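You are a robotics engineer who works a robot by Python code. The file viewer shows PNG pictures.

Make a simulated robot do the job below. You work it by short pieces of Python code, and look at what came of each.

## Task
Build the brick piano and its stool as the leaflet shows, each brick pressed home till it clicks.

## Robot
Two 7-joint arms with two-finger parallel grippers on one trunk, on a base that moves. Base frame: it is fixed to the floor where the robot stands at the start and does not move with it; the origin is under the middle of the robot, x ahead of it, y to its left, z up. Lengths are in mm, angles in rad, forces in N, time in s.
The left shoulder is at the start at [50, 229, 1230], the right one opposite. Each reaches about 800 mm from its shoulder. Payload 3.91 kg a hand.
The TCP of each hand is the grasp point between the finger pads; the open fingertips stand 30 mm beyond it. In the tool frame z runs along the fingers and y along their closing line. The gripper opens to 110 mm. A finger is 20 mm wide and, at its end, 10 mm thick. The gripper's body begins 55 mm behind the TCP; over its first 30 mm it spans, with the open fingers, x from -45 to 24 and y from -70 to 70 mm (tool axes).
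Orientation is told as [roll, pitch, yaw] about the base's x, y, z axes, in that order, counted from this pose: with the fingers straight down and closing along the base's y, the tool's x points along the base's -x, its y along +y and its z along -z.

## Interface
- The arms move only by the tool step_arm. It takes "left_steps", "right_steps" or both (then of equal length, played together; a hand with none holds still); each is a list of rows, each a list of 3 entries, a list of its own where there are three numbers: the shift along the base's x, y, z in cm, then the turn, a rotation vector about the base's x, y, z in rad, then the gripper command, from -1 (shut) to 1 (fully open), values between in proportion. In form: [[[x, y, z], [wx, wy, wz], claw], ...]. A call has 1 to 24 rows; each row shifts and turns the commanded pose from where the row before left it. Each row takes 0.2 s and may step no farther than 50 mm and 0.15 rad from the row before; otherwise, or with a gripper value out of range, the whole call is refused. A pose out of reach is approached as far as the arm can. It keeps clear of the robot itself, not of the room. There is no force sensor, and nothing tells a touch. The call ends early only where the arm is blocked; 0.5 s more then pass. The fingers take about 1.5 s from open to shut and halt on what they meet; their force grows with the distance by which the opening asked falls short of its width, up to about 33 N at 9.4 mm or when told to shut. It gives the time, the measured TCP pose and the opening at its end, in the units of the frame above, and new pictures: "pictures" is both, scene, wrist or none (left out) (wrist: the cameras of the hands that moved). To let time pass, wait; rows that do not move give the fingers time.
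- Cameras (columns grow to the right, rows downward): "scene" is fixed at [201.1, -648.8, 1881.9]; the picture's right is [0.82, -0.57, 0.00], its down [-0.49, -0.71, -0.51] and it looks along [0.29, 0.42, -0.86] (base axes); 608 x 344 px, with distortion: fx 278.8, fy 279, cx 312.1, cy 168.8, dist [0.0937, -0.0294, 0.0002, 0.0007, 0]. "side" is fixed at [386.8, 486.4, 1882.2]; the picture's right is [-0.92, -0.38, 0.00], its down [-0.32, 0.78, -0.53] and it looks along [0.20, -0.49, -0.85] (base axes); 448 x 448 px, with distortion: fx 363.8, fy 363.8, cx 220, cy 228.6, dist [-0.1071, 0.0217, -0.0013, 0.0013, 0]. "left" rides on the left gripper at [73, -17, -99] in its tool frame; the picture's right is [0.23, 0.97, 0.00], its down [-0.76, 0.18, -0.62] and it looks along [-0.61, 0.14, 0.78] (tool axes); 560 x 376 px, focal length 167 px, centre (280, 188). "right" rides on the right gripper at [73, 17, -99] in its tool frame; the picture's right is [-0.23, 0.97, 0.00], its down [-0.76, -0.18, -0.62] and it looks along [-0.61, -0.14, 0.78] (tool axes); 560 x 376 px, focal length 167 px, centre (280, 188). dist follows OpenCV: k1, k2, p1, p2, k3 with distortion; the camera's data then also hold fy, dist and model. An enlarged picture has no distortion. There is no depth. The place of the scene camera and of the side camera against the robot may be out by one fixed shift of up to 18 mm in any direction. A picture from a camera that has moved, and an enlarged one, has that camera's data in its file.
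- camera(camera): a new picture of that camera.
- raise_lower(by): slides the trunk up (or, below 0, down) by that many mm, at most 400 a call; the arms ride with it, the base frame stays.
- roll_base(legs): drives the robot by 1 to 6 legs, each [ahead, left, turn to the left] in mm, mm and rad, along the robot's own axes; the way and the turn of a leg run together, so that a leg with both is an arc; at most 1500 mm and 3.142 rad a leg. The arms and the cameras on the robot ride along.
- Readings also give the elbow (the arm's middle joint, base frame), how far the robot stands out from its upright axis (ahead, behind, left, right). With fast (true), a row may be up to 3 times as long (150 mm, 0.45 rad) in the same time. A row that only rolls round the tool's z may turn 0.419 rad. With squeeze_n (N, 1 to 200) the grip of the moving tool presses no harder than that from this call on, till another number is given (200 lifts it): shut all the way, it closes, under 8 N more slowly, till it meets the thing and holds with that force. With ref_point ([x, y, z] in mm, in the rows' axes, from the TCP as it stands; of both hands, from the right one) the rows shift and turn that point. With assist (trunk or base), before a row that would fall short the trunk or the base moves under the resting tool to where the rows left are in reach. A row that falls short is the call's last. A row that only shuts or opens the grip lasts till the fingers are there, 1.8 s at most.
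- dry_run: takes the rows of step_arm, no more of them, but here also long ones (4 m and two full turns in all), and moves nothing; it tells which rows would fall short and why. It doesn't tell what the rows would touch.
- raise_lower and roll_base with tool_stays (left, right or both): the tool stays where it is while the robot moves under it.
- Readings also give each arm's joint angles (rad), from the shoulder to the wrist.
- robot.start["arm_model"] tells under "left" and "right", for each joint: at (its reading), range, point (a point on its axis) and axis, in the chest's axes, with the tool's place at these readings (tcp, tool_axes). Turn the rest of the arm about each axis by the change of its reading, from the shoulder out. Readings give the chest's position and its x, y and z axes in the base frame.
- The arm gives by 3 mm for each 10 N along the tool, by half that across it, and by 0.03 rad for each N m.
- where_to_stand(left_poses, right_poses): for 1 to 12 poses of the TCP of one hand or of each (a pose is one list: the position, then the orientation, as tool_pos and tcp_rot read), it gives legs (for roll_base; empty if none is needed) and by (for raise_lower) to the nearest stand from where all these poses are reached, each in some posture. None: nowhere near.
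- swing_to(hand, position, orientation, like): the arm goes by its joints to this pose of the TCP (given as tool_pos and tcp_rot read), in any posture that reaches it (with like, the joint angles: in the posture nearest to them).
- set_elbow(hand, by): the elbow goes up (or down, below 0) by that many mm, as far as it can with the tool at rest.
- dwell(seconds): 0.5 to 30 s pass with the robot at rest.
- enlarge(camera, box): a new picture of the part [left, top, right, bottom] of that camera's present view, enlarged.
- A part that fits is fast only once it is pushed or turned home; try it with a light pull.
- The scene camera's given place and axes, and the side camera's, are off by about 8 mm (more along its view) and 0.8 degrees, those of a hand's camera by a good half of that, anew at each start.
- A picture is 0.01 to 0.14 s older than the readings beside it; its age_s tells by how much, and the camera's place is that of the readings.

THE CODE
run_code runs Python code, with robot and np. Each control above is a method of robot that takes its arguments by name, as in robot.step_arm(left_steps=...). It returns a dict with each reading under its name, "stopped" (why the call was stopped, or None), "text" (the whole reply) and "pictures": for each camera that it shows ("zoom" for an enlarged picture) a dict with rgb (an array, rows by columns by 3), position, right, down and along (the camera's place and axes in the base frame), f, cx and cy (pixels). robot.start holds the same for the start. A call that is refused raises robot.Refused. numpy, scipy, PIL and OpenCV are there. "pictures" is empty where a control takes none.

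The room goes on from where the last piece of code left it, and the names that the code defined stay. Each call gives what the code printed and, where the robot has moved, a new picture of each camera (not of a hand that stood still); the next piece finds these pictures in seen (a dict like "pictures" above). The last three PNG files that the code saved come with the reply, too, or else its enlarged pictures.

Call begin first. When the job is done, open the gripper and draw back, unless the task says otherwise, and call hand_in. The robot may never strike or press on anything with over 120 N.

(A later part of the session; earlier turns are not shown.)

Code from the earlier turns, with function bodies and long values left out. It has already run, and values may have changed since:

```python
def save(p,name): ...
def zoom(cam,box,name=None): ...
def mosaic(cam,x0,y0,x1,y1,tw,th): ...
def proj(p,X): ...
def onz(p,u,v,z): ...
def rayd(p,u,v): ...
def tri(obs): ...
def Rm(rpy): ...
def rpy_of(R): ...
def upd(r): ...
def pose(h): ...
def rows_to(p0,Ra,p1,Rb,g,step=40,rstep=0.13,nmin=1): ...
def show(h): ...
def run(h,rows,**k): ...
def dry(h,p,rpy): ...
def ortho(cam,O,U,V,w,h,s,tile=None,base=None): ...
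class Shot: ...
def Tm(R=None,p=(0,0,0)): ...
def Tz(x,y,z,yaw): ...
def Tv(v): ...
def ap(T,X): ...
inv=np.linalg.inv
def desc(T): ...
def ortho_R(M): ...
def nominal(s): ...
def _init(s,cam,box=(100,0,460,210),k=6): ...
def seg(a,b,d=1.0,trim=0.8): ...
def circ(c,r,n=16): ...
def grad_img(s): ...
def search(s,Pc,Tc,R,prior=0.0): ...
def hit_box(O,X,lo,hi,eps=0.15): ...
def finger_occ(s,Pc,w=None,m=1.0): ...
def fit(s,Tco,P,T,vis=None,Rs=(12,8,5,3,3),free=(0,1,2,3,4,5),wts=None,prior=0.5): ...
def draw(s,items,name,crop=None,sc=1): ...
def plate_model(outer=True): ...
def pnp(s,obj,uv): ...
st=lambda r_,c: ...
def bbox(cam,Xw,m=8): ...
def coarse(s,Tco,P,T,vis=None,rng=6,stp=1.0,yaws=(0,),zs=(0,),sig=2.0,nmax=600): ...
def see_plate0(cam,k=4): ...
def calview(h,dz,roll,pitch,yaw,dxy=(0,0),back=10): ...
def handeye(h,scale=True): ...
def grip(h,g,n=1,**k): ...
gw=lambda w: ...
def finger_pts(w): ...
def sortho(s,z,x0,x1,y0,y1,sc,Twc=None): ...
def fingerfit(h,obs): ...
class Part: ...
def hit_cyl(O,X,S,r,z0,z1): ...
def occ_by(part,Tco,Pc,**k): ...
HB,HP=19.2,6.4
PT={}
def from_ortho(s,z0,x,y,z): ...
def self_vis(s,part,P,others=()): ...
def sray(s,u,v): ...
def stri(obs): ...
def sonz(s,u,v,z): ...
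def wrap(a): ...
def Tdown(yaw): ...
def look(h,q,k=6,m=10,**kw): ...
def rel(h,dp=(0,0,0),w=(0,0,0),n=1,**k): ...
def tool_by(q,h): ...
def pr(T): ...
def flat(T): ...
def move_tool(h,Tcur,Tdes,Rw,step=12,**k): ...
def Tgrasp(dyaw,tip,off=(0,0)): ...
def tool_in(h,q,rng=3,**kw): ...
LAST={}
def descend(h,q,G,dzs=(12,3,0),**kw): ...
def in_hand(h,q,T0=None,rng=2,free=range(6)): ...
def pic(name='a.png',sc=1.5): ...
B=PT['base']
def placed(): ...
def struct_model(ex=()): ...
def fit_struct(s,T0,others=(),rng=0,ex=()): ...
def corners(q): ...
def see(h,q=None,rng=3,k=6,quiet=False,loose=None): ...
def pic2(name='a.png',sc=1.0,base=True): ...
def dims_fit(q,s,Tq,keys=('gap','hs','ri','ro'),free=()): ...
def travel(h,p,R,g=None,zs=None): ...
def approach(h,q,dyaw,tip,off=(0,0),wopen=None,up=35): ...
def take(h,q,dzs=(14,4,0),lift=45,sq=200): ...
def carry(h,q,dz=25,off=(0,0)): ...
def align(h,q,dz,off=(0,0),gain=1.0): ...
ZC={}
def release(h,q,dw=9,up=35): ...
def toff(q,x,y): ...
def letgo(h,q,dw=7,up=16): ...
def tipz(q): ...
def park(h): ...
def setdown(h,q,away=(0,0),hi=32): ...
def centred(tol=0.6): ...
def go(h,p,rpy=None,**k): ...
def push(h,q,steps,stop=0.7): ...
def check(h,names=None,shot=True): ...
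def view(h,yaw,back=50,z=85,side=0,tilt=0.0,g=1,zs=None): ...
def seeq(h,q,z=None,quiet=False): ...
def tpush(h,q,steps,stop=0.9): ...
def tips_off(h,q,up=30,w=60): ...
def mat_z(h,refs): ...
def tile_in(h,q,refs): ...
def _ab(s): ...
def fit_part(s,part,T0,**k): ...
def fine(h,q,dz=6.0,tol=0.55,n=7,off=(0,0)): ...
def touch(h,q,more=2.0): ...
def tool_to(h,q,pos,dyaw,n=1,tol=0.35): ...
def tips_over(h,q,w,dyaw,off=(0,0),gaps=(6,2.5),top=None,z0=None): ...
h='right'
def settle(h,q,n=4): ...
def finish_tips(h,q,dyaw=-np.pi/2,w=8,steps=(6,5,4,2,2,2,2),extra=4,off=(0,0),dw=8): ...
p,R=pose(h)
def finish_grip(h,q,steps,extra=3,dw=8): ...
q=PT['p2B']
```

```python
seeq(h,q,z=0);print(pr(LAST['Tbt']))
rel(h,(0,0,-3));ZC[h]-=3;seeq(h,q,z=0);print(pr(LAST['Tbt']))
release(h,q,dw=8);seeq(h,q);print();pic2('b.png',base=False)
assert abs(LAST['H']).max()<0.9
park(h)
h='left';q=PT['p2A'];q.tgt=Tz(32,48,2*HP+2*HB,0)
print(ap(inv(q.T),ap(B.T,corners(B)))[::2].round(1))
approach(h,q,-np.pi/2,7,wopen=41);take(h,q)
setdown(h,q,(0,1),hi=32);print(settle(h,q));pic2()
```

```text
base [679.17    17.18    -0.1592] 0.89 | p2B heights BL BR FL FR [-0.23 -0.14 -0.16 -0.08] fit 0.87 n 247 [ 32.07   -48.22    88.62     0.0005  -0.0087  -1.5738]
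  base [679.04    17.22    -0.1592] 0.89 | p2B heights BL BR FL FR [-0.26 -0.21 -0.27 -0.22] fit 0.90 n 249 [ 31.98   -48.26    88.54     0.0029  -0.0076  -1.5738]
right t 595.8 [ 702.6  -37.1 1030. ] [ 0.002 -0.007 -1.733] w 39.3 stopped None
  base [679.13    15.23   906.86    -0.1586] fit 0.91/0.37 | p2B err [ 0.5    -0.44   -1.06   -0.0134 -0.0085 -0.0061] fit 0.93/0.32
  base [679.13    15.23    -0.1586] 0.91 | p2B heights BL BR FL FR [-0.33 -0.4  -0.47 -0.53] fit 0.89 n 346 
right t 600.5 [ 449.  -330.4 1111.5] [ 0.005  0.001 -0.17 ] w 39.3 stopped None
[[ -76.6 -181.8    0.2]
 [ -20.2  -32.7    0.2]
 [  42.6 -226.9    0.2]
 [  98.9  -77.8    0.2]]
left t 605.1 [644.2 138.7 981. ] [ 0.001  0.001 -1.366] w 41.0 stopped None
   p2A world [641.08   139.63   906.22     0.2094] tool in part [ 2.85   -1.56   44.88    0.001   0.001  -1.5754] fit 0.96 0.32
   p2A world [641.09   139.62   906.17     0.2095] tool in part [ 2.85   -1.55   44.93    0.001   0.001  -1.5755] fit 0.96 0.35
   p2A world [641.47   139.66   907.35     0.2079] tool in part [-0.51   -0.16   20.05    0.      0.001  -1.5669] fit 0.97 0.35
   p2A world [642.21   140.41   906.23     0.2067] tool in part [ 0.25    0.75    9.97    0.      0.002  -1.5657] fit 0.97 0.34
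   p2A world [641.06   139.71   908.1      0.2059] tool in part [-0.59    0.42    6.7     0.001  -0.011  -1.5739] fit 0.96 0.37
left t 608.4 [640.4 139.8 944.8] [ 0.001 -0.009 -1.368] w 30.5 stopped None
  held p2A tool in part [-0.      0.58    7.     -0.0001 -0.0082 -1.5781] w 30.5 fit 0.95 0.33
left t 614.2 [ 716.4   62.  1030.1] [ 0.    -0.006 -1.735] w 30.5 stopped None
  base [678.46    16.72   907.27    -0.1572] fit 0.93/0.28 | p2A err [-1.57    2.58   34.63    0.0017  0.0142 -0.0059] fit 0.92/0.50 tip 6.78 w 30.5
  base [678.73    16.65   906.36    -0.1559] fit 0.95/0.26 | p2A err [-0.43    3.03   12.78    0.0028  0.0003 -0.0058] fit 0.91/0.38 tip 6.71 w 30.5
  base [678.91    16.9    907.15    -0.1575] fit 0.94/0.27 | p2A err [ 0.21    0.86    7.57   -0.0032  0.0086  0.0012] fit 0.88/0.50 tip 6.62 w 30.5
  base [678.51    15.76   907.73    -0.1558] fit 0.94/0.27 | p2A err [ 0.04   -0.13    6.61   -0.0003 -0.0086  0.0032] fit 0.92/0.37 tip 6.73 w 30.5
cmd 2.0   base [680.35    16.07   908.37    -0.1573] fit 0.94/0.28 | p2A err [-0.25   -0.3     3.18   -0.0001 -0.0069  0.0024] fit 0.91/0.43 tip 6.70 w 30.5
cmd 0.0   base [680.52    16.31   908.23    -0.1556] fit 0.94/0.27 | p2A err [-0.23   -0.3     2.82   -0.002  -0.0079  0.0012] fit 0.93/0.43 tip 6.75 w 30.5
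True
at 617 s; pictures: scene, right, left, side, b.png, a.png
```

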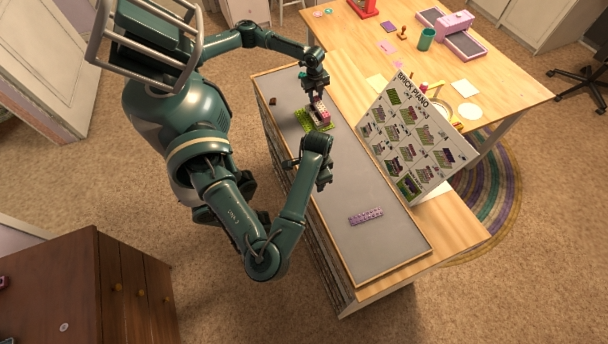

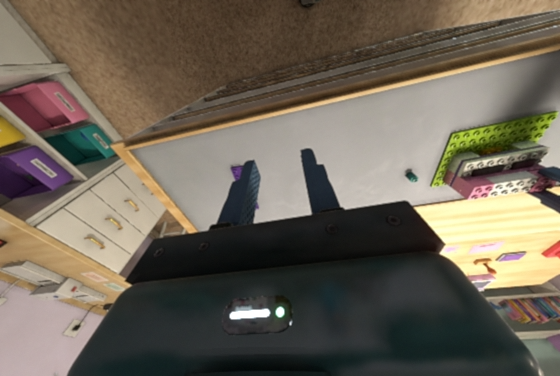

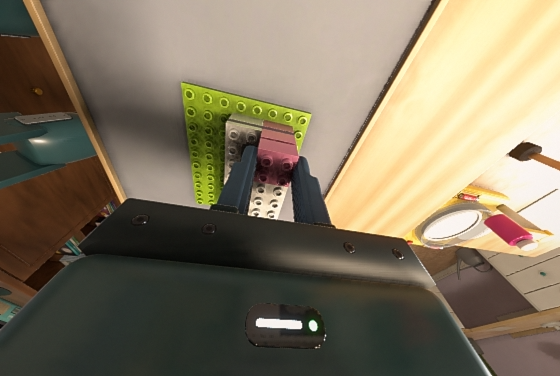

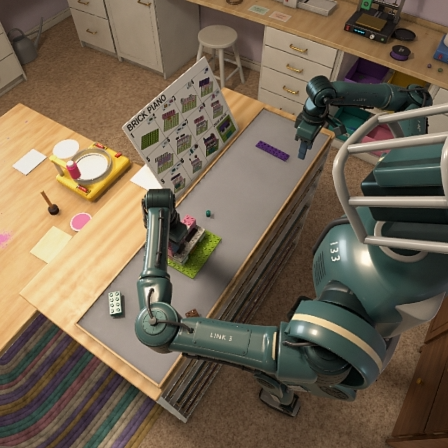

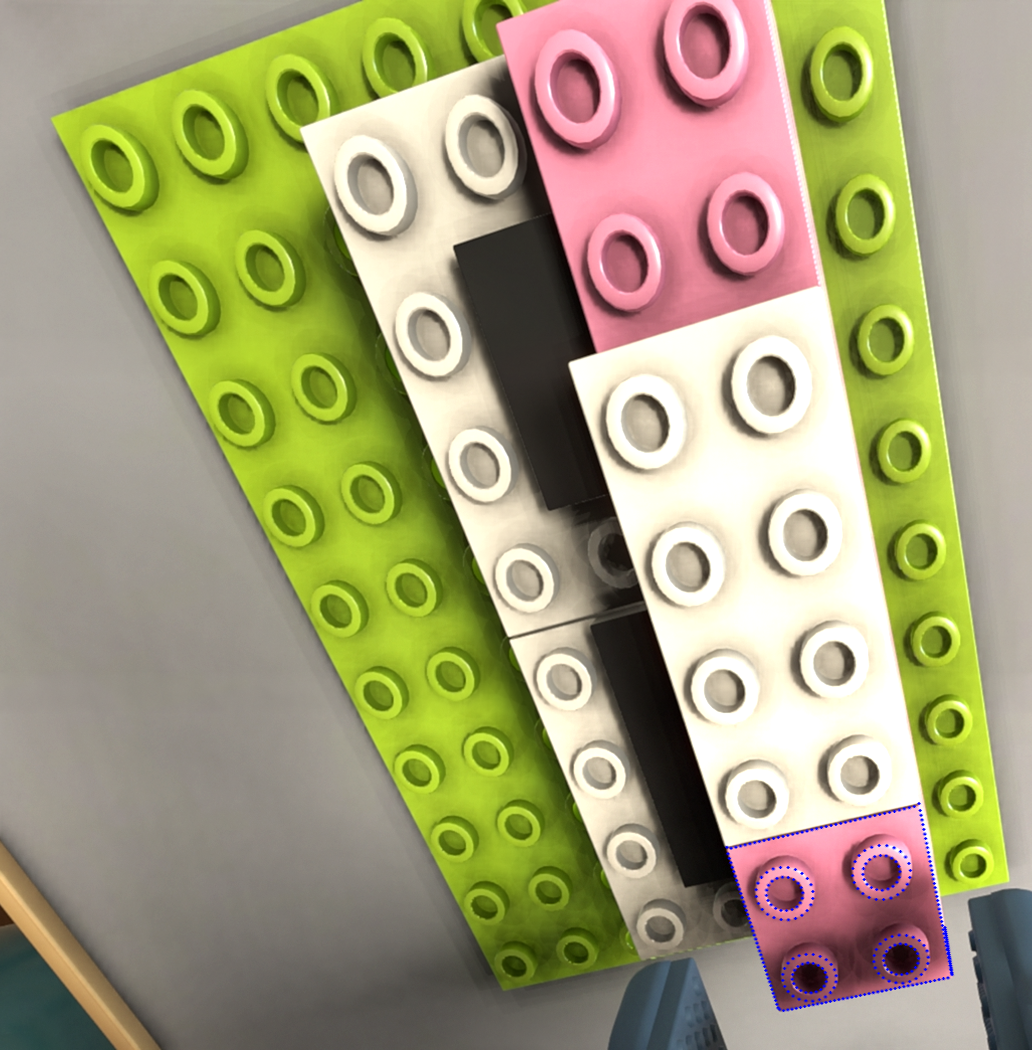

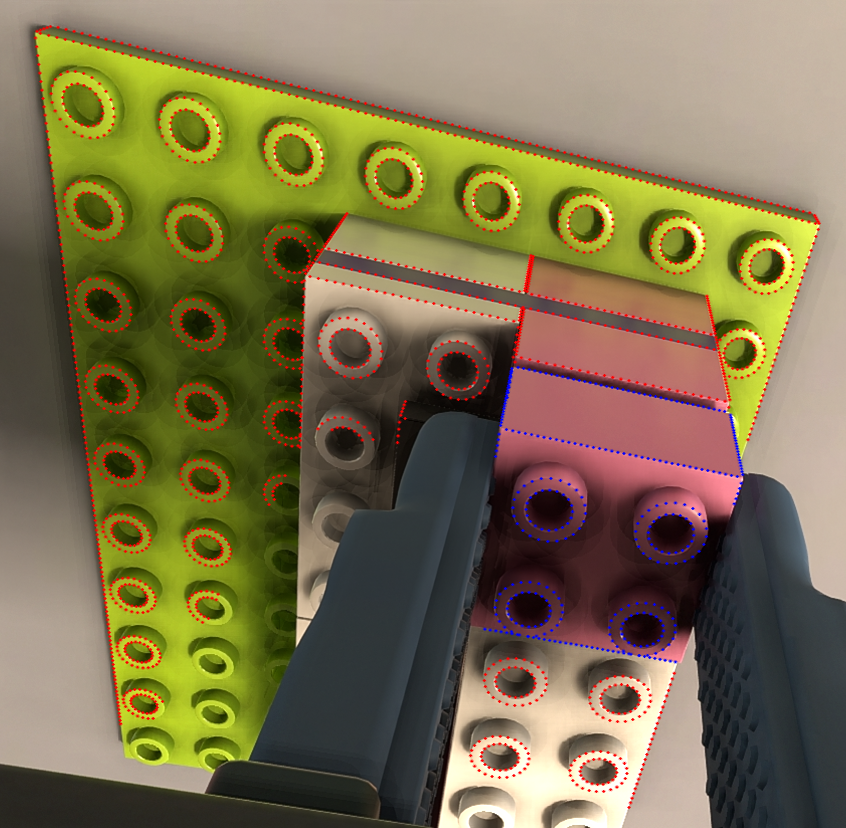

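```python
finish_grip(h,q,[3,2,2,2])
ZS=1090.
view(h,0,back=70,z=100,zs=1050);check(h,['p2A','p2B','wbrick','pinkC','pinkD']);save(LAST['s'].img,'b.png')
q=PT['teal'];q.tgt=Tz(-48,0,HP,0);q.T=Tz(796,261,907.3,0.598)
approach(h,q,0,9,wopen=73);take(h,q)
setdown(h,q,(0,0),hi=26);print(settle(h,q));pic2()
```

```text
cmd -3.0   base [679.44    16.41   907.32    -0.1566] fit 0.94/0.27 | p2A err [-0.2    -0.3     2.59   -0.002  -0.0076  0.0014] fit 0.93/0.42 tip 6.74 w 30.5
cmd -5.0   base [679.69    16.63   907.05    -0.1563] fit 0.94/0.28 | p2A err [-0.19   -0.31    2.22   -0.0022 -0.0106  0.0014] fit 0.94/0.43 tip 6.75 w 30.5
cmd -7.0   base [680.38    17.47   906.92    -0.1562] fit 0.95/0.27 | p2A err [-0.28   -0.48    0.18   -0.0182 -0.0076 -0.0016] fit 0.89/0.42 tip 6.31 w 30.5
cmd -10.0   base [680.22    17.49   906.96    -0.1563] fit 0.95/0.27 | p2A err [-0.19   -0.55    0.11   -0.0193 -0.0104  0.0011] fit 0.89/0.42 tip 6.38 w 30.5
left t 621.3 [ 716.4   60.  1030.8] [ 0.022 -0.011 -1.725] w 39.5 stopped None
  base [678.46   16.37  907.59   -0.154] fit 0.91/0.31 | p2A err [-0.31   -0.4     0.45   -0.0207 -0.0063 -0.0002] fit 0.93/0.37
  base [678.45    16.37    -0.1541] 0.91 | p2A heights BL BR FL FR [0.99 1.34 0.28 0.63] fit 0.82 n 394 
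left t 625.7 [ 625.4   23.6 1037. ] [ 0.002  0.004 -0.155] w 110.1 stopped None
  base [679.92    17.36   907.22    -0.1554] fit 0.96/0.25
   p2A     heights BL BR FL FR [ 0.27  0.29 -0.13 -0.11] fit 0.99/0.17 n 164
   p2B     heights BL BR FL FR [-0.27 -0.08 -0.12  0.08] fit 0.80/0.30 n 215
   wbrick  heights BL BR FL FR [-0.09 -0.23 -0.04 -0.18] fit 1.00/0.18 n 316
left t 630.9 [793.8 259.3 982.1] [-0.007 -0.002  0.602] w 72.9 stopped None
   teal world [794.48   260.38   906.7      0.5973] tool in part [-1.11   -0.43   45.5    -0.007  -0.002   0.0047] fit 0.96 0.32
   teal world [794.47   260.37   906.7      0.5973] tool in part [-1.1    -0.43   45.5    -0.007  -0.002   0.0047] fit 0.96 0.31
   teal world [795.14   260.17   905.14     0.5983] tool in part [ 0.46    0.21   23.46    0.002  -0.     -0.0043] fit 0.96 0.44
   teal world [794.38   260.23   906.55     0.5975] tool in part [-0.5    -0.42   12.65    0.002   0.     -0.0035] fit 0.97 0.41
   teal world [795.16  260.55  906.65    0.596] tool in part [ 0.7    0.43   9.55   0.003 -0.     0.006] fit 0.97 0.39
left t 634.1 [795.3 260.9 946.2] [0.003 0.    0.602] w 62.3 stopped None
  held teal tool in part [-0.1     0.04    9.63    0.0001 -0.0031  0.0033] w 62.3 fit 0.97 0.4
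left t 641.7 [633.3  23.4 977.5] [-0.003 -0.009 -0.149] w 62.3 stopped None
  base [680.47    15.68   907.3     -0.1548] fit 0.97/0.18 | teal err [ 0.55    0.18   24.29   -0.0016 -0.0011  0.0036] fit 0.88/0.50 tip 9.56 w 62.3
  base [679.93    16.37   907.39    -0.1531] fit 0.98/0.20 | teal err [ 0.92    0.16   14.76    0.001   0.0056 -0.0053] fit 0.86/0.49 tip 9.44 w 62.3
  base [679.76    16.71   907.41    -0.1549] fit 0.97/0.18 | teal err [-0.79   -0.24    8.82   -0.0033  0.0005  0.0029] fit 0.83/0.55 tip 9.37 w 62.3
  base [680.08    18.18   906.83    -0.1544] fit 0.97/0.20 | teal err [-0.34    0.58    6.08   -0.003   0.0027  0.0037] fit 0.90/0.54 tip 9.39 w 62.3
  base [679.94   17.99  906.87   -0.155] fit 0.97/0.20 | teal err [-0.38    0.54    5.83   -0.0028  0.0009 -0.0038] fit 0.85/0.51 tip 9.35 w 62.3
  base [679.62    17.04   907.2     -0.1543] fit 0.97/0.18 | teal err [ 0.5     0.25    5.62   -0.0028  0.0004 -0.0048] fit 0.84/0.54 tip 9.34 w 62.3
  base [679.58    17.47   907.03    -0.1554] fit 0.97/0.18 | teal err [-0.37   -0.23    6.82    0.0056 -0.0031  0.0038] fit 0.86/0.55 tip 9.37 w 62.3
cmd 2.0   base [678.59   16.59  907.35   -0.153] fit 0.97/0.18 | teal err [ 0.08    0.03    3.23    0.0061 -0.0016  0.0017] fit 0.89/0.53 tip 9.36 w 62.3
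cmd 0.0   base [678.59    16.62   907.32    -0.1547] fit 0.97/0.16 | teal err [ 0.09    0.03    3.17    0.0055 -0.001   0.0016] fit 0.89/0.53 tip 9.36 w 62.3
True
at 646 s; pictures: scene, left, side, b.png, a.png
```

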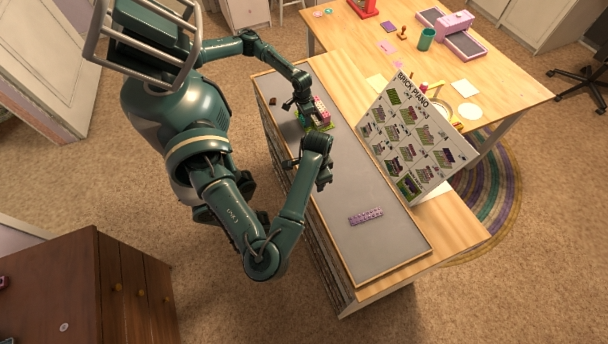

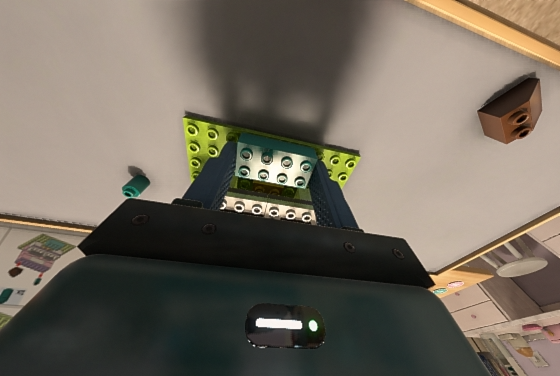

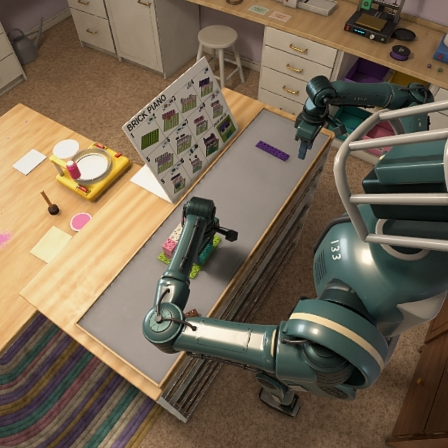

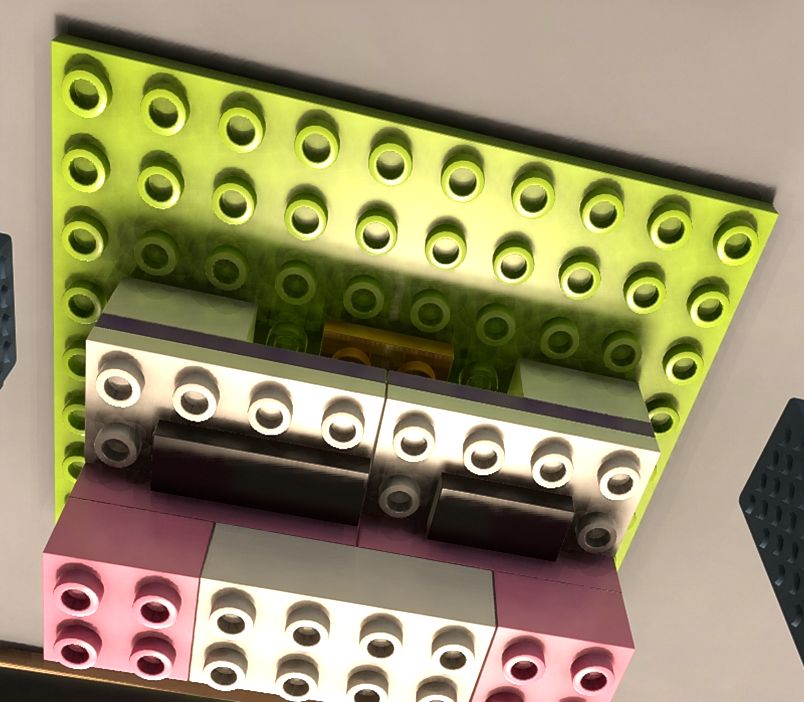

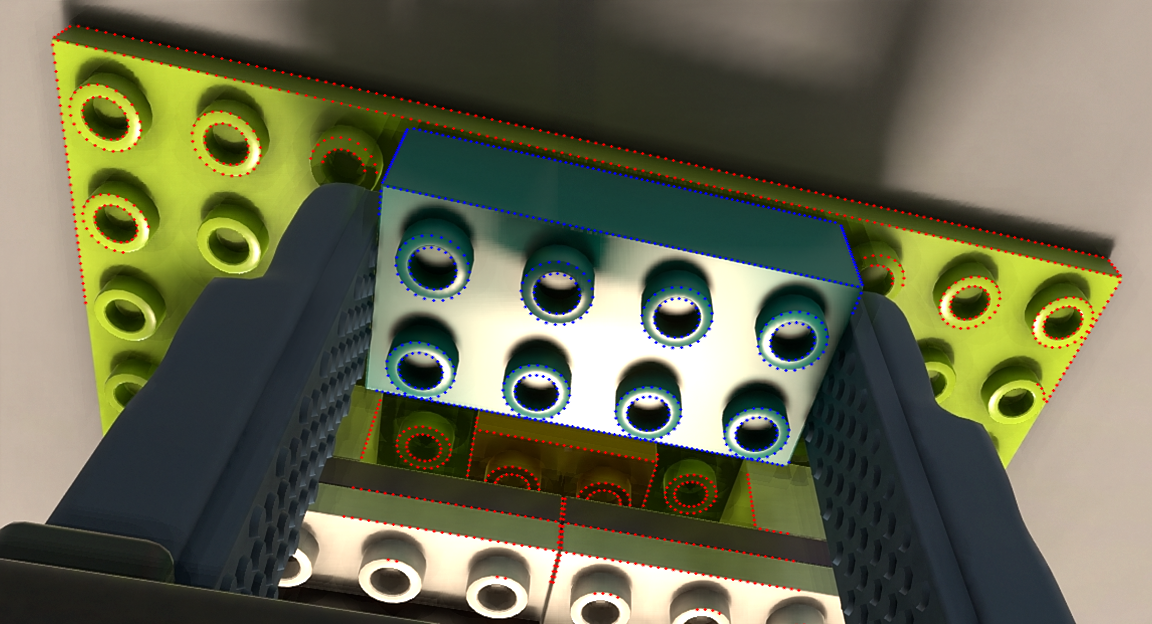

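```python
finish_grip(h,q,[4,4,2,2,2,2]);pic2('b.png',base=False)
def repress(h,q,off=(0,0),dyaw=-np.pi/2,w=8,steps=(6,4,3),zs=None,top=None):
    top_=(q.h+(0 if q.kind=='tile' else 4.5)) if top is None else top
    Tt=B.T@Tm(Rm([0,0,dyaw]),q.tgt[:3,3]+[off[0],off[1],top_+30+14]);travel(h,Tt[:3,3],Tt[:3,:3],g=gw(w) if w>0 else -1,zs=zs)
    LAST['E']=np.eye(4);tips_over(h,q,w,dyaw,off=off,z0=0,gaps=(6,2.5),top=top);tpush(h,q,steps,stop=-1);tips_off(h,q,up=25)
q=PT['p2A'];repress(h,q,off=(2,-2),zs=1060);pic2(base=False)
```

```text
cmd -4.0   base [678.57    16.63   907.26    -0.1517] fit 0.98/0.16 | teal err [ 0.09    0.03    2.89    0.0047 -0.0018  0.0018] fit 0.89/0.53 tip 9.36 w 62.3
cmd -8.0   base [679.29    16.66   907.61    -0.1533] fit 0.97/0.18 | teal err [ 0.1     0.03    2.61    0.0034 -0.0018  0.0013] fit 0.89/0.56 tip 9.38 w 62.3
cmd -10.0   base [679.23    16.67   907.56    -0.1526] fit 0.98/0.18 | teal err [ 0.11    0.02    2.47    0.0049 -0.0046  0.0016] fit 0.90/0.53 tip 9.36 w 62.3
cmd -12.0   base [679.49    16.15   906.66    -0.1534] fit 0.96/0.19 | teal err [ 0.12    0.04    0.03    0.0046 -0.0029  0.0012] fit 0.90/0.64 tip 9.32 w 62.7
cmd -15.0   base [679.49    16.07   906.63    -0.1534] fit 0.96/0.19 | teal err [ 0.12    0.04   -0.05    0.0026 -0.0027  0.0013] fit 0.90/0.66 tip 9.34 w 62.4
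left t 651.9 [634.   26.1 986.8] [ 0.007 -0.006 -0.149] w 71.5 stopped None
  base [680.77    18.33   906.45    -0.1536] fit 0.96/0.24 | teal err [ 0.32    0.09   -0.51    0.002  -0.0046  0.0011] fit 0.94/0.41
  base [680.78    18.32    -0.1535] 0.96 | teal heights BL BR FL FR [-0.16 -0.14 -0.15 -0.13] fit 0.92 n 631 
left t 656.8 [ 721.2   56.7 1025.5] [ 0.006 -0.002 -1.723] w 7.8 stopped None
  base [680.01    16.86    -0.1557] 0.94 | p2A heights BL BR FL FR [0.81 0.95 0.01 0.15] fit 0.95 n 239 
  base [680.11    16.86    -0.1544] 0.94 | p2A heights BL BR FL FR [0.9  1.1  0.11 0.3 ] fit 0.93 n 181 tips 5.9 [ 34.54    47.18   110.8     -0.0065  -0.0003  -1.5766]
  base [679.14    16.85    -0.1542] 0.94 | p2A heights BL BR FL FR [0.86 1.03 0.06 0.22] fit 0.91 n 172 tips 2.8 [ 33.64    45.81   107.7      0.0058   0.0049  -1.5678]
  base [679.92    17.31    -0.1534] 0.94 | p2A heights BL BR FL FR [0.73 0.85 0.06 0.18] fit 0.90 n 163 cmd -3.2  tips 0.39 [33.57 45.94] 7.9
  base [679.99    17.46    -0.1554] 0.94 | p2A heights BL BR FL FR [0.63 0.7  0.06 0.13] fit 0.90 n 163 cmd -7.2  tips 0.32 [33.68 45.89] 7.9
  base [680.09    17.45    -0.1553] 0.94 | p2A heights BL BR FL FR [0.51 0.59 0.02 0.1 ] fit 0.89 n 163 cmd -10.2  tips 0.24 [33.74 45.9 ] 7.9
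  base [679.77    16.95    -0.1551] 0.93 | p2A heights BL BR FL FR [0.81 1.16 0.49 0.84] fit 0.88 n 381
at 663 s; pictures: scene, left, side, b.png, a.png
```

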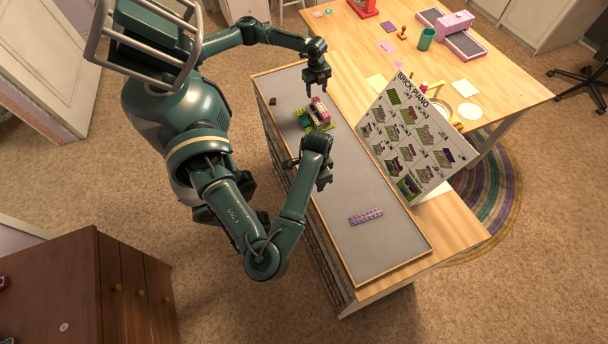

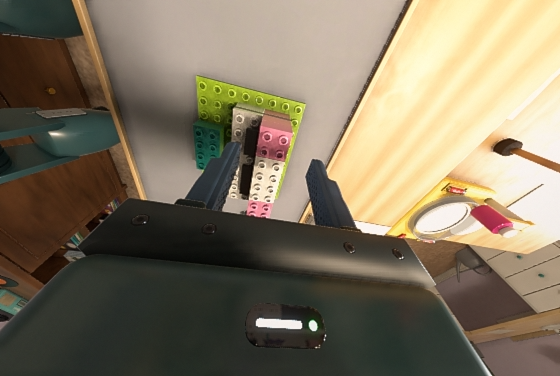

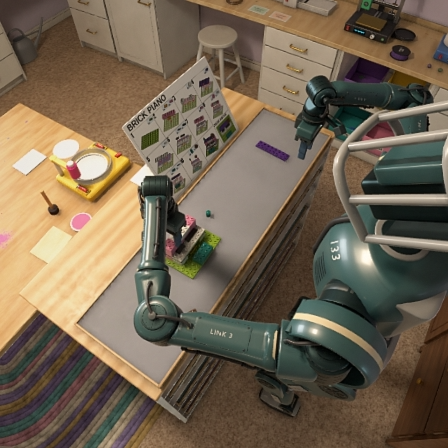

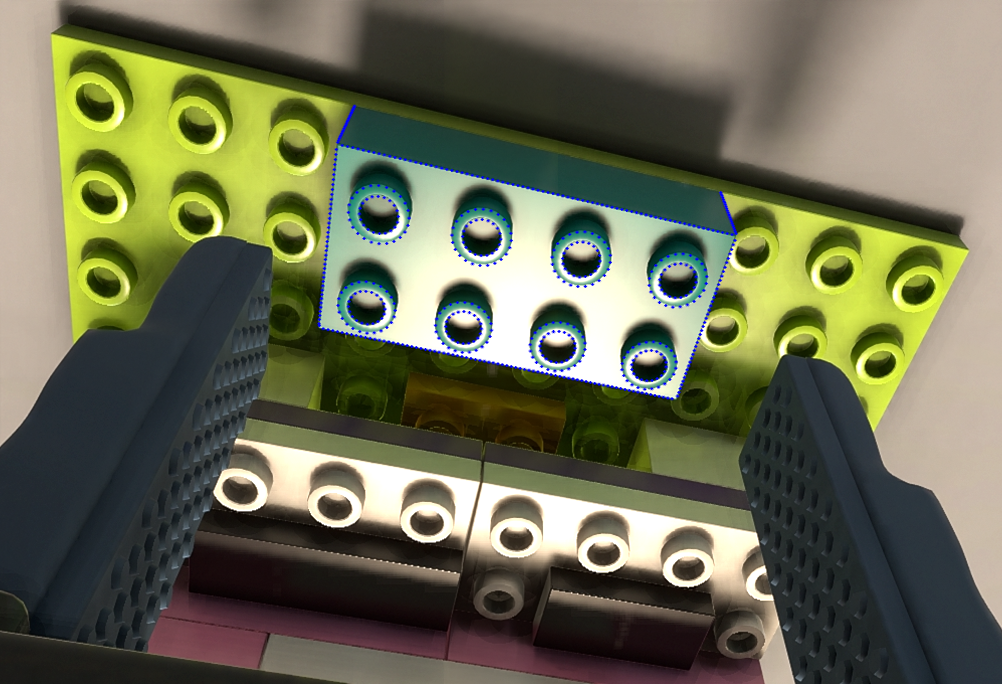

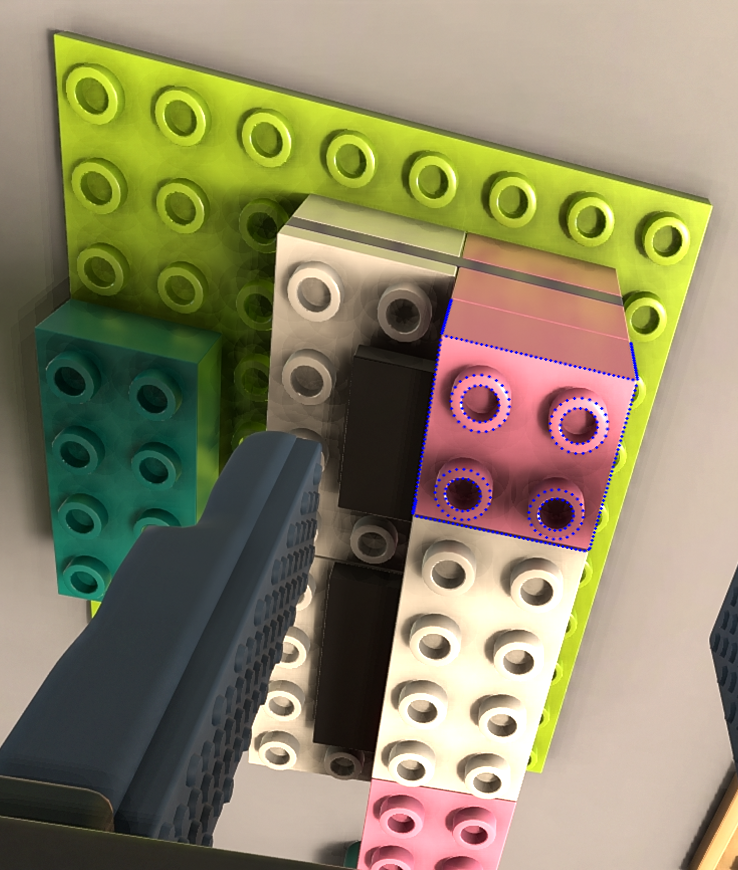

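```python
park(h);h='right'
q=PT['pur8'];q.tgt=Tz(32,0,2*HP+3*HB,0);q.T[2,3]=907
Tt=q.T@Tgrasp(-np.pi/2,1);print(dry(h,Tt[:3,3],rpy_of(Tt[:3,:3])))
approach(h,q,-np.pi/2,1.4,wopen=41);take(h,q,dzs=(14,5,2,0));pic('b.png')
setdown(h,q,(0,0),hi=24);print(settle(h,q));pic2()
```

```text
left t 667.9 [ 560.7  329.7 1111.2] [-0.006  0.    -0.176] w 59.9 stopped None
every row is in reach
right t 671.7 [ 571.5 -465.9  973.1] [ 0.002 -0.001 -0.25 ] w 40.5 stopped None
   pur8 world [ 572.32   -466.57    906.51      1.3255] tool in part [ 0.45    0.96   36.59    0.002  -0.001  -1.5755] fit 0.96 0.28
   pur8 world [ 572.33   -466.56    906.49      1.3255] tool in part [ 0.44    0.97   36.61    0.002  -0.001  -1.5755] fit 0.96 0.27
   pur8 world [ 572.93   -466.55    906.84      1.3238] tool in part [-0.59    0.91   14.66    0.002   0.002  -1.5668] fit 0.95 0.33
   pur8 world [ 572.89   -467.52    905.37      1.3243] tool in part [ 0.25   -0.47    7.33    0.002   0.002  -1.5673] fit 0.93 0.35
   pur8 world [ 571.42   -467.2     905.86      1.3249] tool in part [-0.88   -0.2     3.24    0.002  -0.     -1.5759] fit 0.94 0.32
   pur8 world [ 571.15   -467.79    906.69      1.3232] tool in part [ 0.66    0.22    2.01   -0.006  -0.004  -1.5702] fit 0.88 0.31
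right t 675.6 [ 571.2 -467.1  938.7] [-0.004 -0.004 -0.247] w 30.5 stopped None
  held pur8 tool in part [ 0.21   -0.01    2.12   -0.0076 -0.0004 -1.5717] w 30.5 fit 0.92 0.28
right t 683.2 [ 713.8   14.7 1031.9] [-0.013  0.003 -1.725] w 30.5 stopped None
  base [680.86    18.1    905.89    -0.1573] fit 0.95/0.41 | pur8 err [ 1.      1.9    23.39    0.0055  0.0113  0.0045] fit 0.92/0.35 tip 2.10 w 30.5
  base [679.54    15.48   907.66    -0.1568] fit 0.87/0.43 | pur8 err [-0.14   -0.16   13.9     0.0018  0.0009  0.0048] fit 0.91/0.33 tip 2.07 w 30.5
  base [679.89    16.11   906.45    -0.1572] fit 0.95/0.42 | pur8 err [-0.13    0.29    9.67   -0.0021 -0.005  -0.0038] fit 0.93/0.32 tip 2.09 w 30.5
  base [680.1     17.04   907.27    -0.1574] fit 0.89/0.44 | pur8 err [ 0.     -0.37    5.28    0.0013  0.004  -0.0045] fit 0.92/0.32 tip 2.09 w 30.5
cmd 2.0   base [680.59    17.03   906.42    -0.1626] fit 0.92/0.41 | pur8 err [-0.14    0.05    3.62    0.0019  0.0037  0.0015] fit 0.94/0.35 tip 2.08 w 30.5
cmd 0.0   base [680.65    17.03   906.44    -0.1631] fit 0.88/0.47 | pur8 err [-0.21   -0.04    3.51    0.0014  0.0021  0.0021] fit 0.93/0.34 tip 2.09 w 30.5
True
at 686 s; pictures: scene, right, left, side, b.png, a.png
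```

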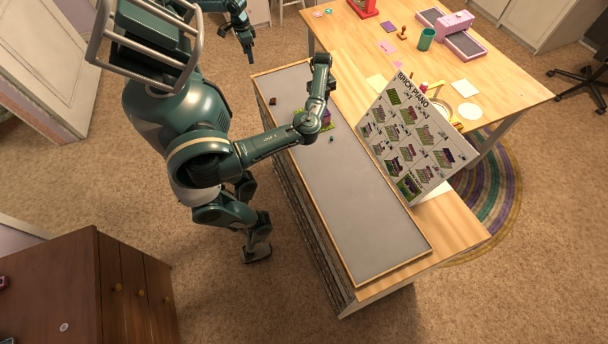

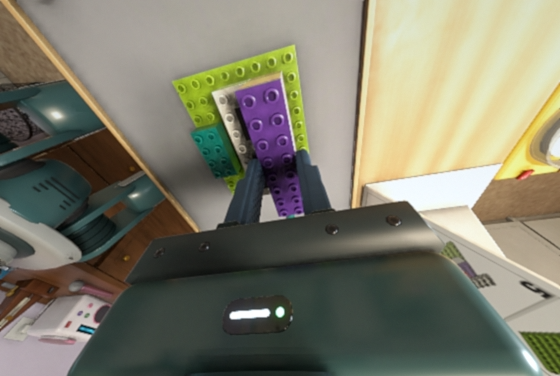

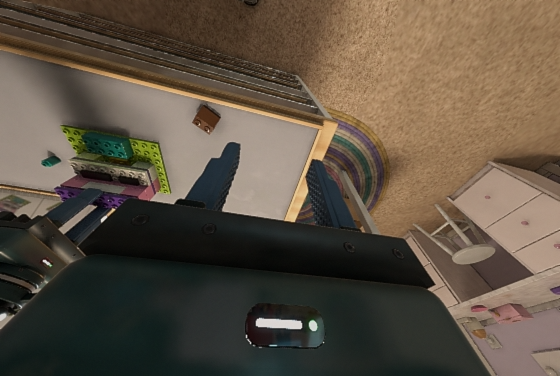

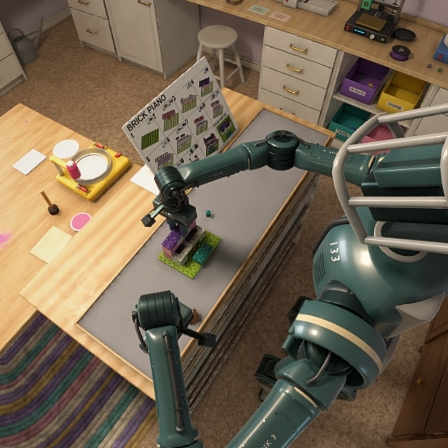

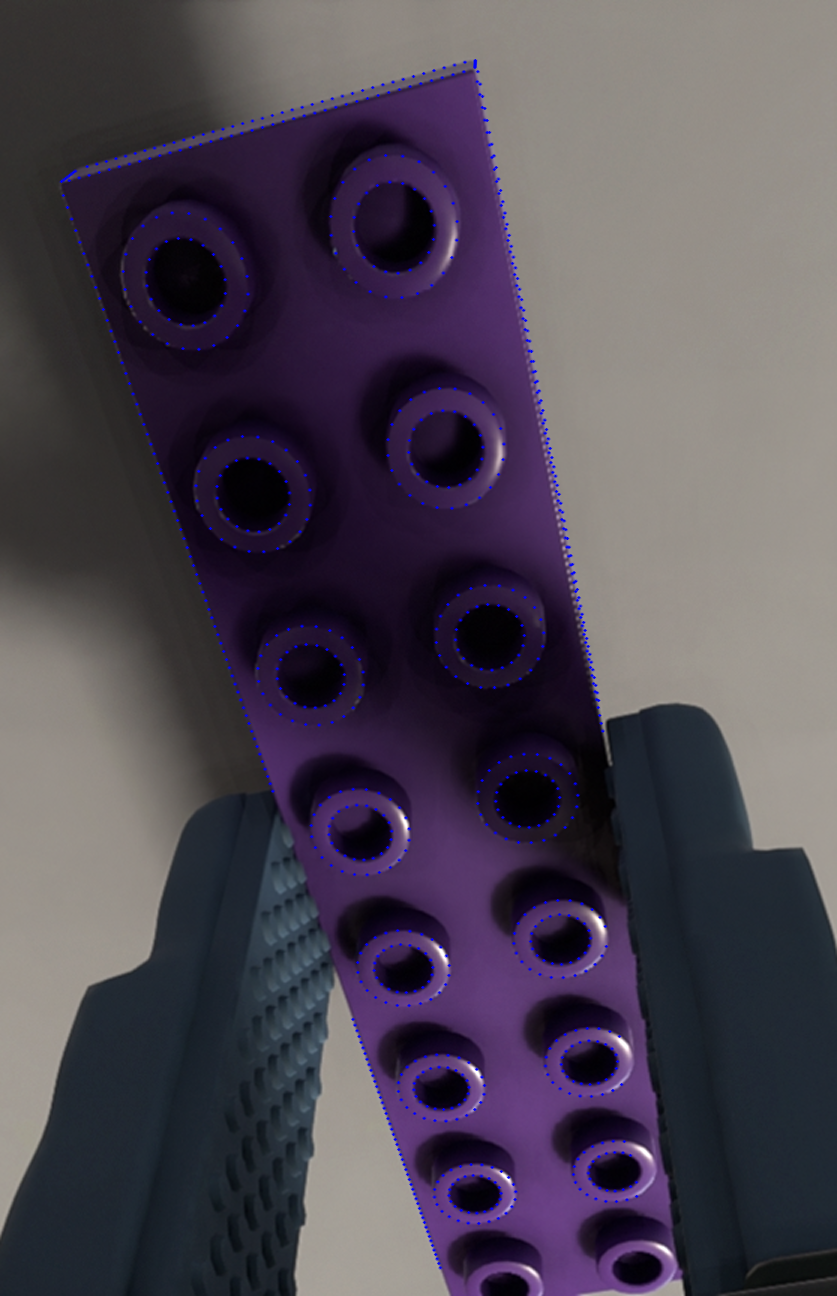

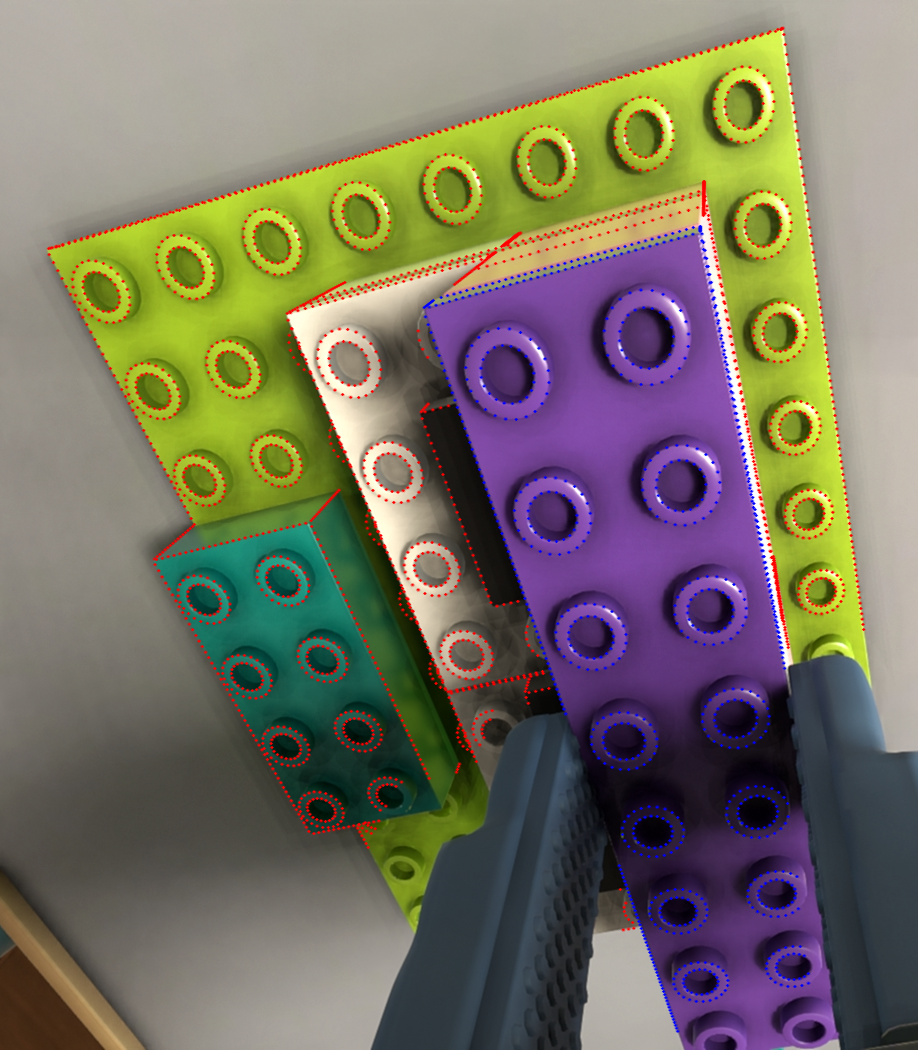

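```python
push(h,q,[4,4]);letgo(h,q,dw=8,up=17)
tips_over(h,q,8,-np.pi/2,off=(0,-32))
tpush(h,q,[6,5,4,3,2,2],stop=1.3);pic2()
```

```text
cmd -4.0   base [680.61    17.1    906.46    -0.1645] fit 0.87/0.47 | pur8 err [-0.22   -0.04    3.11   -0.0001  0.0002  0.0024] fit 0.94/0.34 tip 2.08 w 30.5
cmd -8.0   base [680.53    17.39   907.99    -0.1646] fit 0.88/0.47 | pur8 err [-0.21   -0.05    2.94   -0.0004  0.0008  0.0026] fit 0.92/0.35 tip 2.10 w 30.5
right t 689.7 [ 712.    11.9 1030.1] [-0.001 -0.003 -1.727] w 39.7 stopped None
  base [680.98    17.18   907.59    -0.1649] fit 0.94/0.41 | pur8 err [-0.28   -0.05    2.93   -0.0009  0.0089  0.0014] fit 0.98/0.34
  base [680.94    17.2     -0.1649] 0.94 | pur8 heights BL BR FL FR [3.65 4.09 2.83 3.28] fit 0.86 n 529 
  base [681.14    16.57    -0.1635] 0.96 | pur8 heights BL BR FL FR [3.83 3.41 3.05 2.64] fit 0.84 n 753 tips 7.86 [ 31.19   -31.48   119.16    -0.0043  -0.0017  -1.5715]
  base [679.58    16.2     -0.1638] 0.97 | pur8 heights BL BR FL FR [3.81 3.4  3.13 2.73] fit 0.83 n 731 tips 6.68 [ 32.81   -32.09   117.98    -0.0045  -0.0022  -1.5712]
  base [679.79    15.53    -0.1619] 0.96 | pur8 heights BL BR FL FR [3.83 3.44 3.1  2.7 ] fit 0.84 n 719 cmd 0.7  tips 3.97 [ 32.48 -31.93] 7.5
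  base [679.72   15.57   -0.162] 0.96 | pur8 heights BL BR FL FR [3.86 3.45 3.07 2.66] fit 0.83 n 719 cmd -4.3  tips 3.92 [ 32.44 -31.97] 7.5
  base [679.91    15.56    -0.1622] 0.97 | pur8 heights BL BR FL FR [3.96 3.21 3.15 2.39] fit 0.84 n 717 cmd -8.3  tips 3.76 [ 32.37 -32.04] 7.5
  base [680.46    16.29    -0.1623] 0.97 | pur8 heights BL BR FL FR [ 4.68  0.6   3.82 -0.26] fit 0.84 n 705 cmd -11.3  tips 2.08 [ 32.38 -32.4 ] 7.5
  base [680.48    16.44    -0.1623] 0.96 | pur8 heights BL BR FL FR [ 4.68  0.57  3.83 -0.28] fit 0.83 n 706 cmd -13.3  tips 2.07 [ 32.37 -32.44] 7.5
  base [680.38    16.01    -0.1623] 0.96 | pur8 heights BL BR FL FR [ 4.65  0.51  3.82 -0.32] fit 0.83 n 706 cmd -15.3  tips 2.02 [ 32.33 -32.52] 7.5
at 695 s; pictures: scene, right, side, a.png
```

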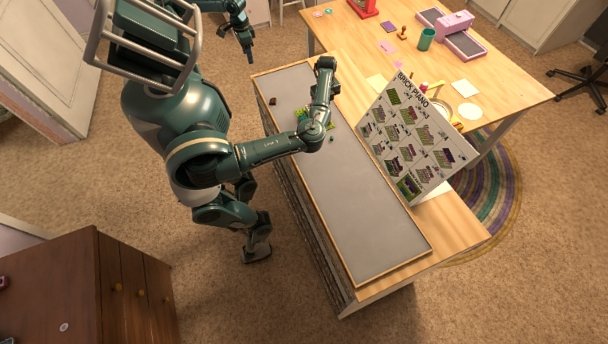

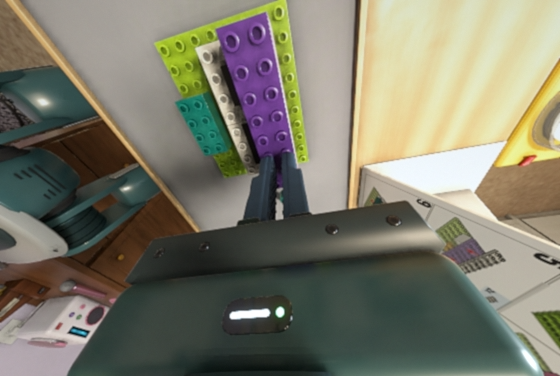

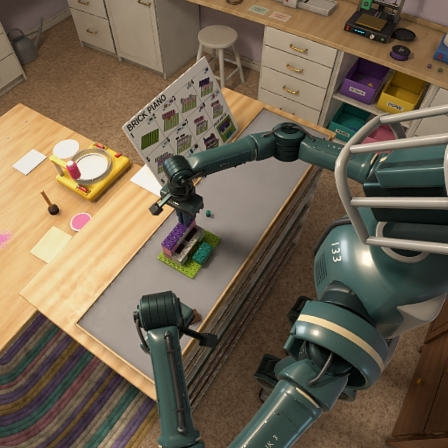

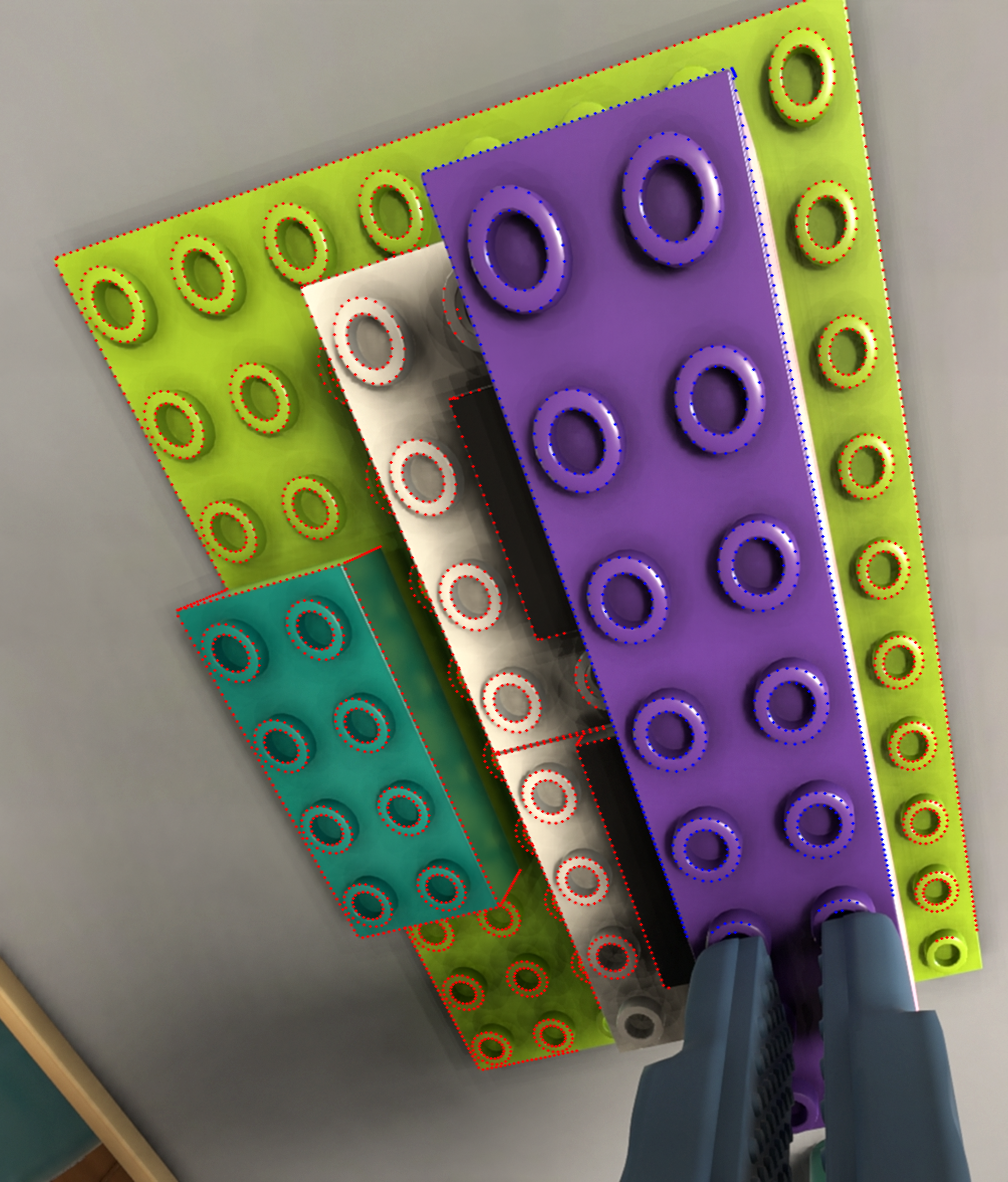

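```python
import inspect
h='right';q=PT['pur8']
tips_off(h,q)
print(pose(h))
```

```text
  base [681.37   17.06   -0.163] 0.93 | pur8 heights BL BR FL FR [ 4.6   0.25  3.79 -0.56] fit 0.87 n 1093 
(array([ 708.3,  -20.7, 1048.2]), array([[ 0.16445323,  0.98638488,  0.        ],
       [ 0.98638488, -0.16445323,  0.        ],
       [ 0.        ,  0.        , -1.        ]]))
at 699 s; pictures: scene, right, side, 4899_zoom.png, 4900_zoom.png, 4901_zoom.png
```

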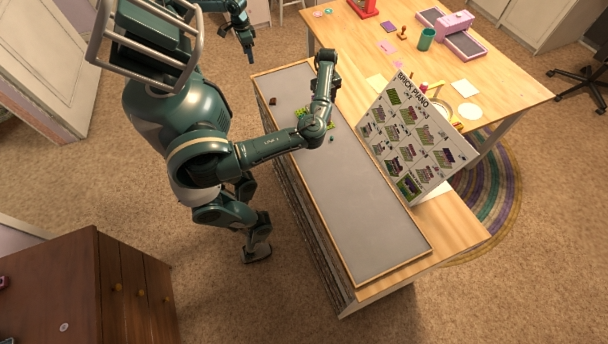

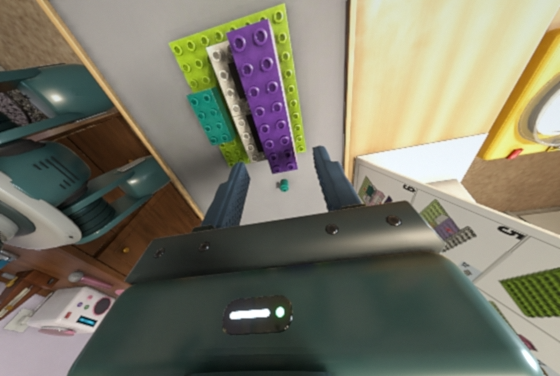

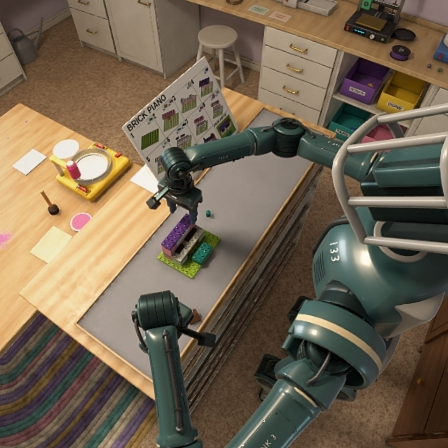

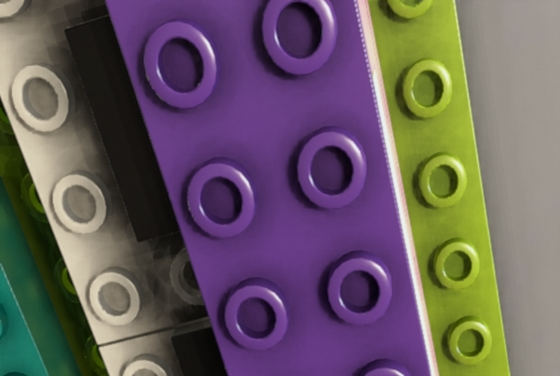

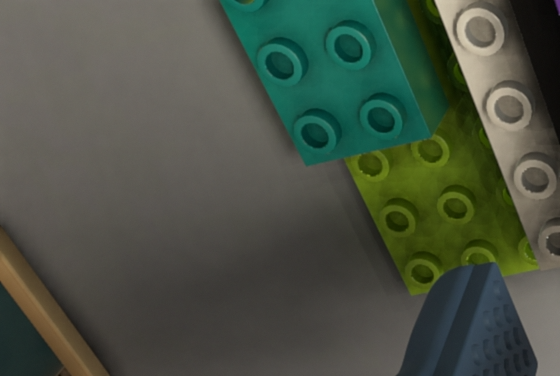

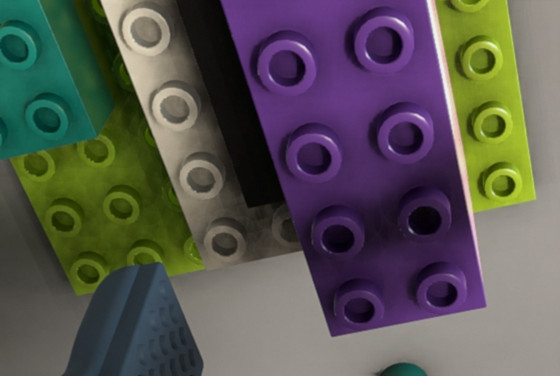

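```python
for k,u in PT.items(): print(k,desc(u.tgt),u.ab(),u.h,getattr(u,'placed',None))
h='right';q=PT['pur8']
off=(0,32)
Tt=B.T@Tm(Rm([0,0,-np.pi/2]),q.tgt[:3,3]+[off[0],off[1],q.h+4.5+30+18])
print(Tt[:3,3])
p,R=pose(h)
go(h,[Tt[0,3],Tt[1,3],p[2]],[0,0,desc(B.T)[5]-np.pi/2],gw(8))
seeq(h,q);print()
tips_over(h,q,8,-np.pi/2,off=off,gaps=(10,5,2.5),z0=3.3)
```

```text
base [0. 0. 0. 0. 0. 0.] (63.7, 79.7) 6.4 True
orange [0.     0.     6.4    0.     0.     1.5708] (15.8, 15.8) 6.4 True
teal [-48.    0.    6.4   0.    0.    0. ] (15.8, 31.8) 19.2 True
purA [16.     32.     25.6     0.      0.     -1.5708] (31.8, 31.8) 6.4 True
purB [ 16.     -32.      25.6      0.       0.      -1.5708] (31.8, 31.8) 6.4 True
tile3 [  8.  -24.   38.4   0.    0.    0. ] (7.67, 23.67) 6.4 True
tile2 [ 8.  32.  38.4  0.   0.   0. ] (7.67, 15.67) 6.4 True
pinkA [32.  32.   6.4  0.   0.   0. ] (15.8, 31.8) 19.2 True
pinkB [ 32.  -32.    6.4   0.    0.    0. ] (15.8, 31.8) 19.2 True
pinkC [ 32. -32.  32.   0.   0.   0.] (15.8, 31.8) 19.2 True
pinkD [32.     32.     32.      0.      0.      3.1416] (15.8, 31.8) 19.2 True
p2A [32.  48.  51.2  0.   0.   0. ] (15.8, 15.8) 19.2 True
p2B [ 32.     -48.      51.2      0.       0.      -1.5708] (15.8, 15.8) 19.2 True
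Traceback (most recent call last):
  File "code91", line 1, in <module>
    for k,u in PT.items(): print(k,desc(u.tgt),u.ab(),u.h,getattr(u,'placed',None))
                                   ~~~~^^^^^^^
  File "code10", line 11, in desc
    def desc(T): return np.r_[T[:3,3].round(2),Rot.from_matrix(T[:3,:3]).as_euler('xyz').round(4)]
                              ~^^^^^^
TypeError: 'NoneType' object is not subscriptable
at 699 s; pictures: none, as the robot has not moved
```

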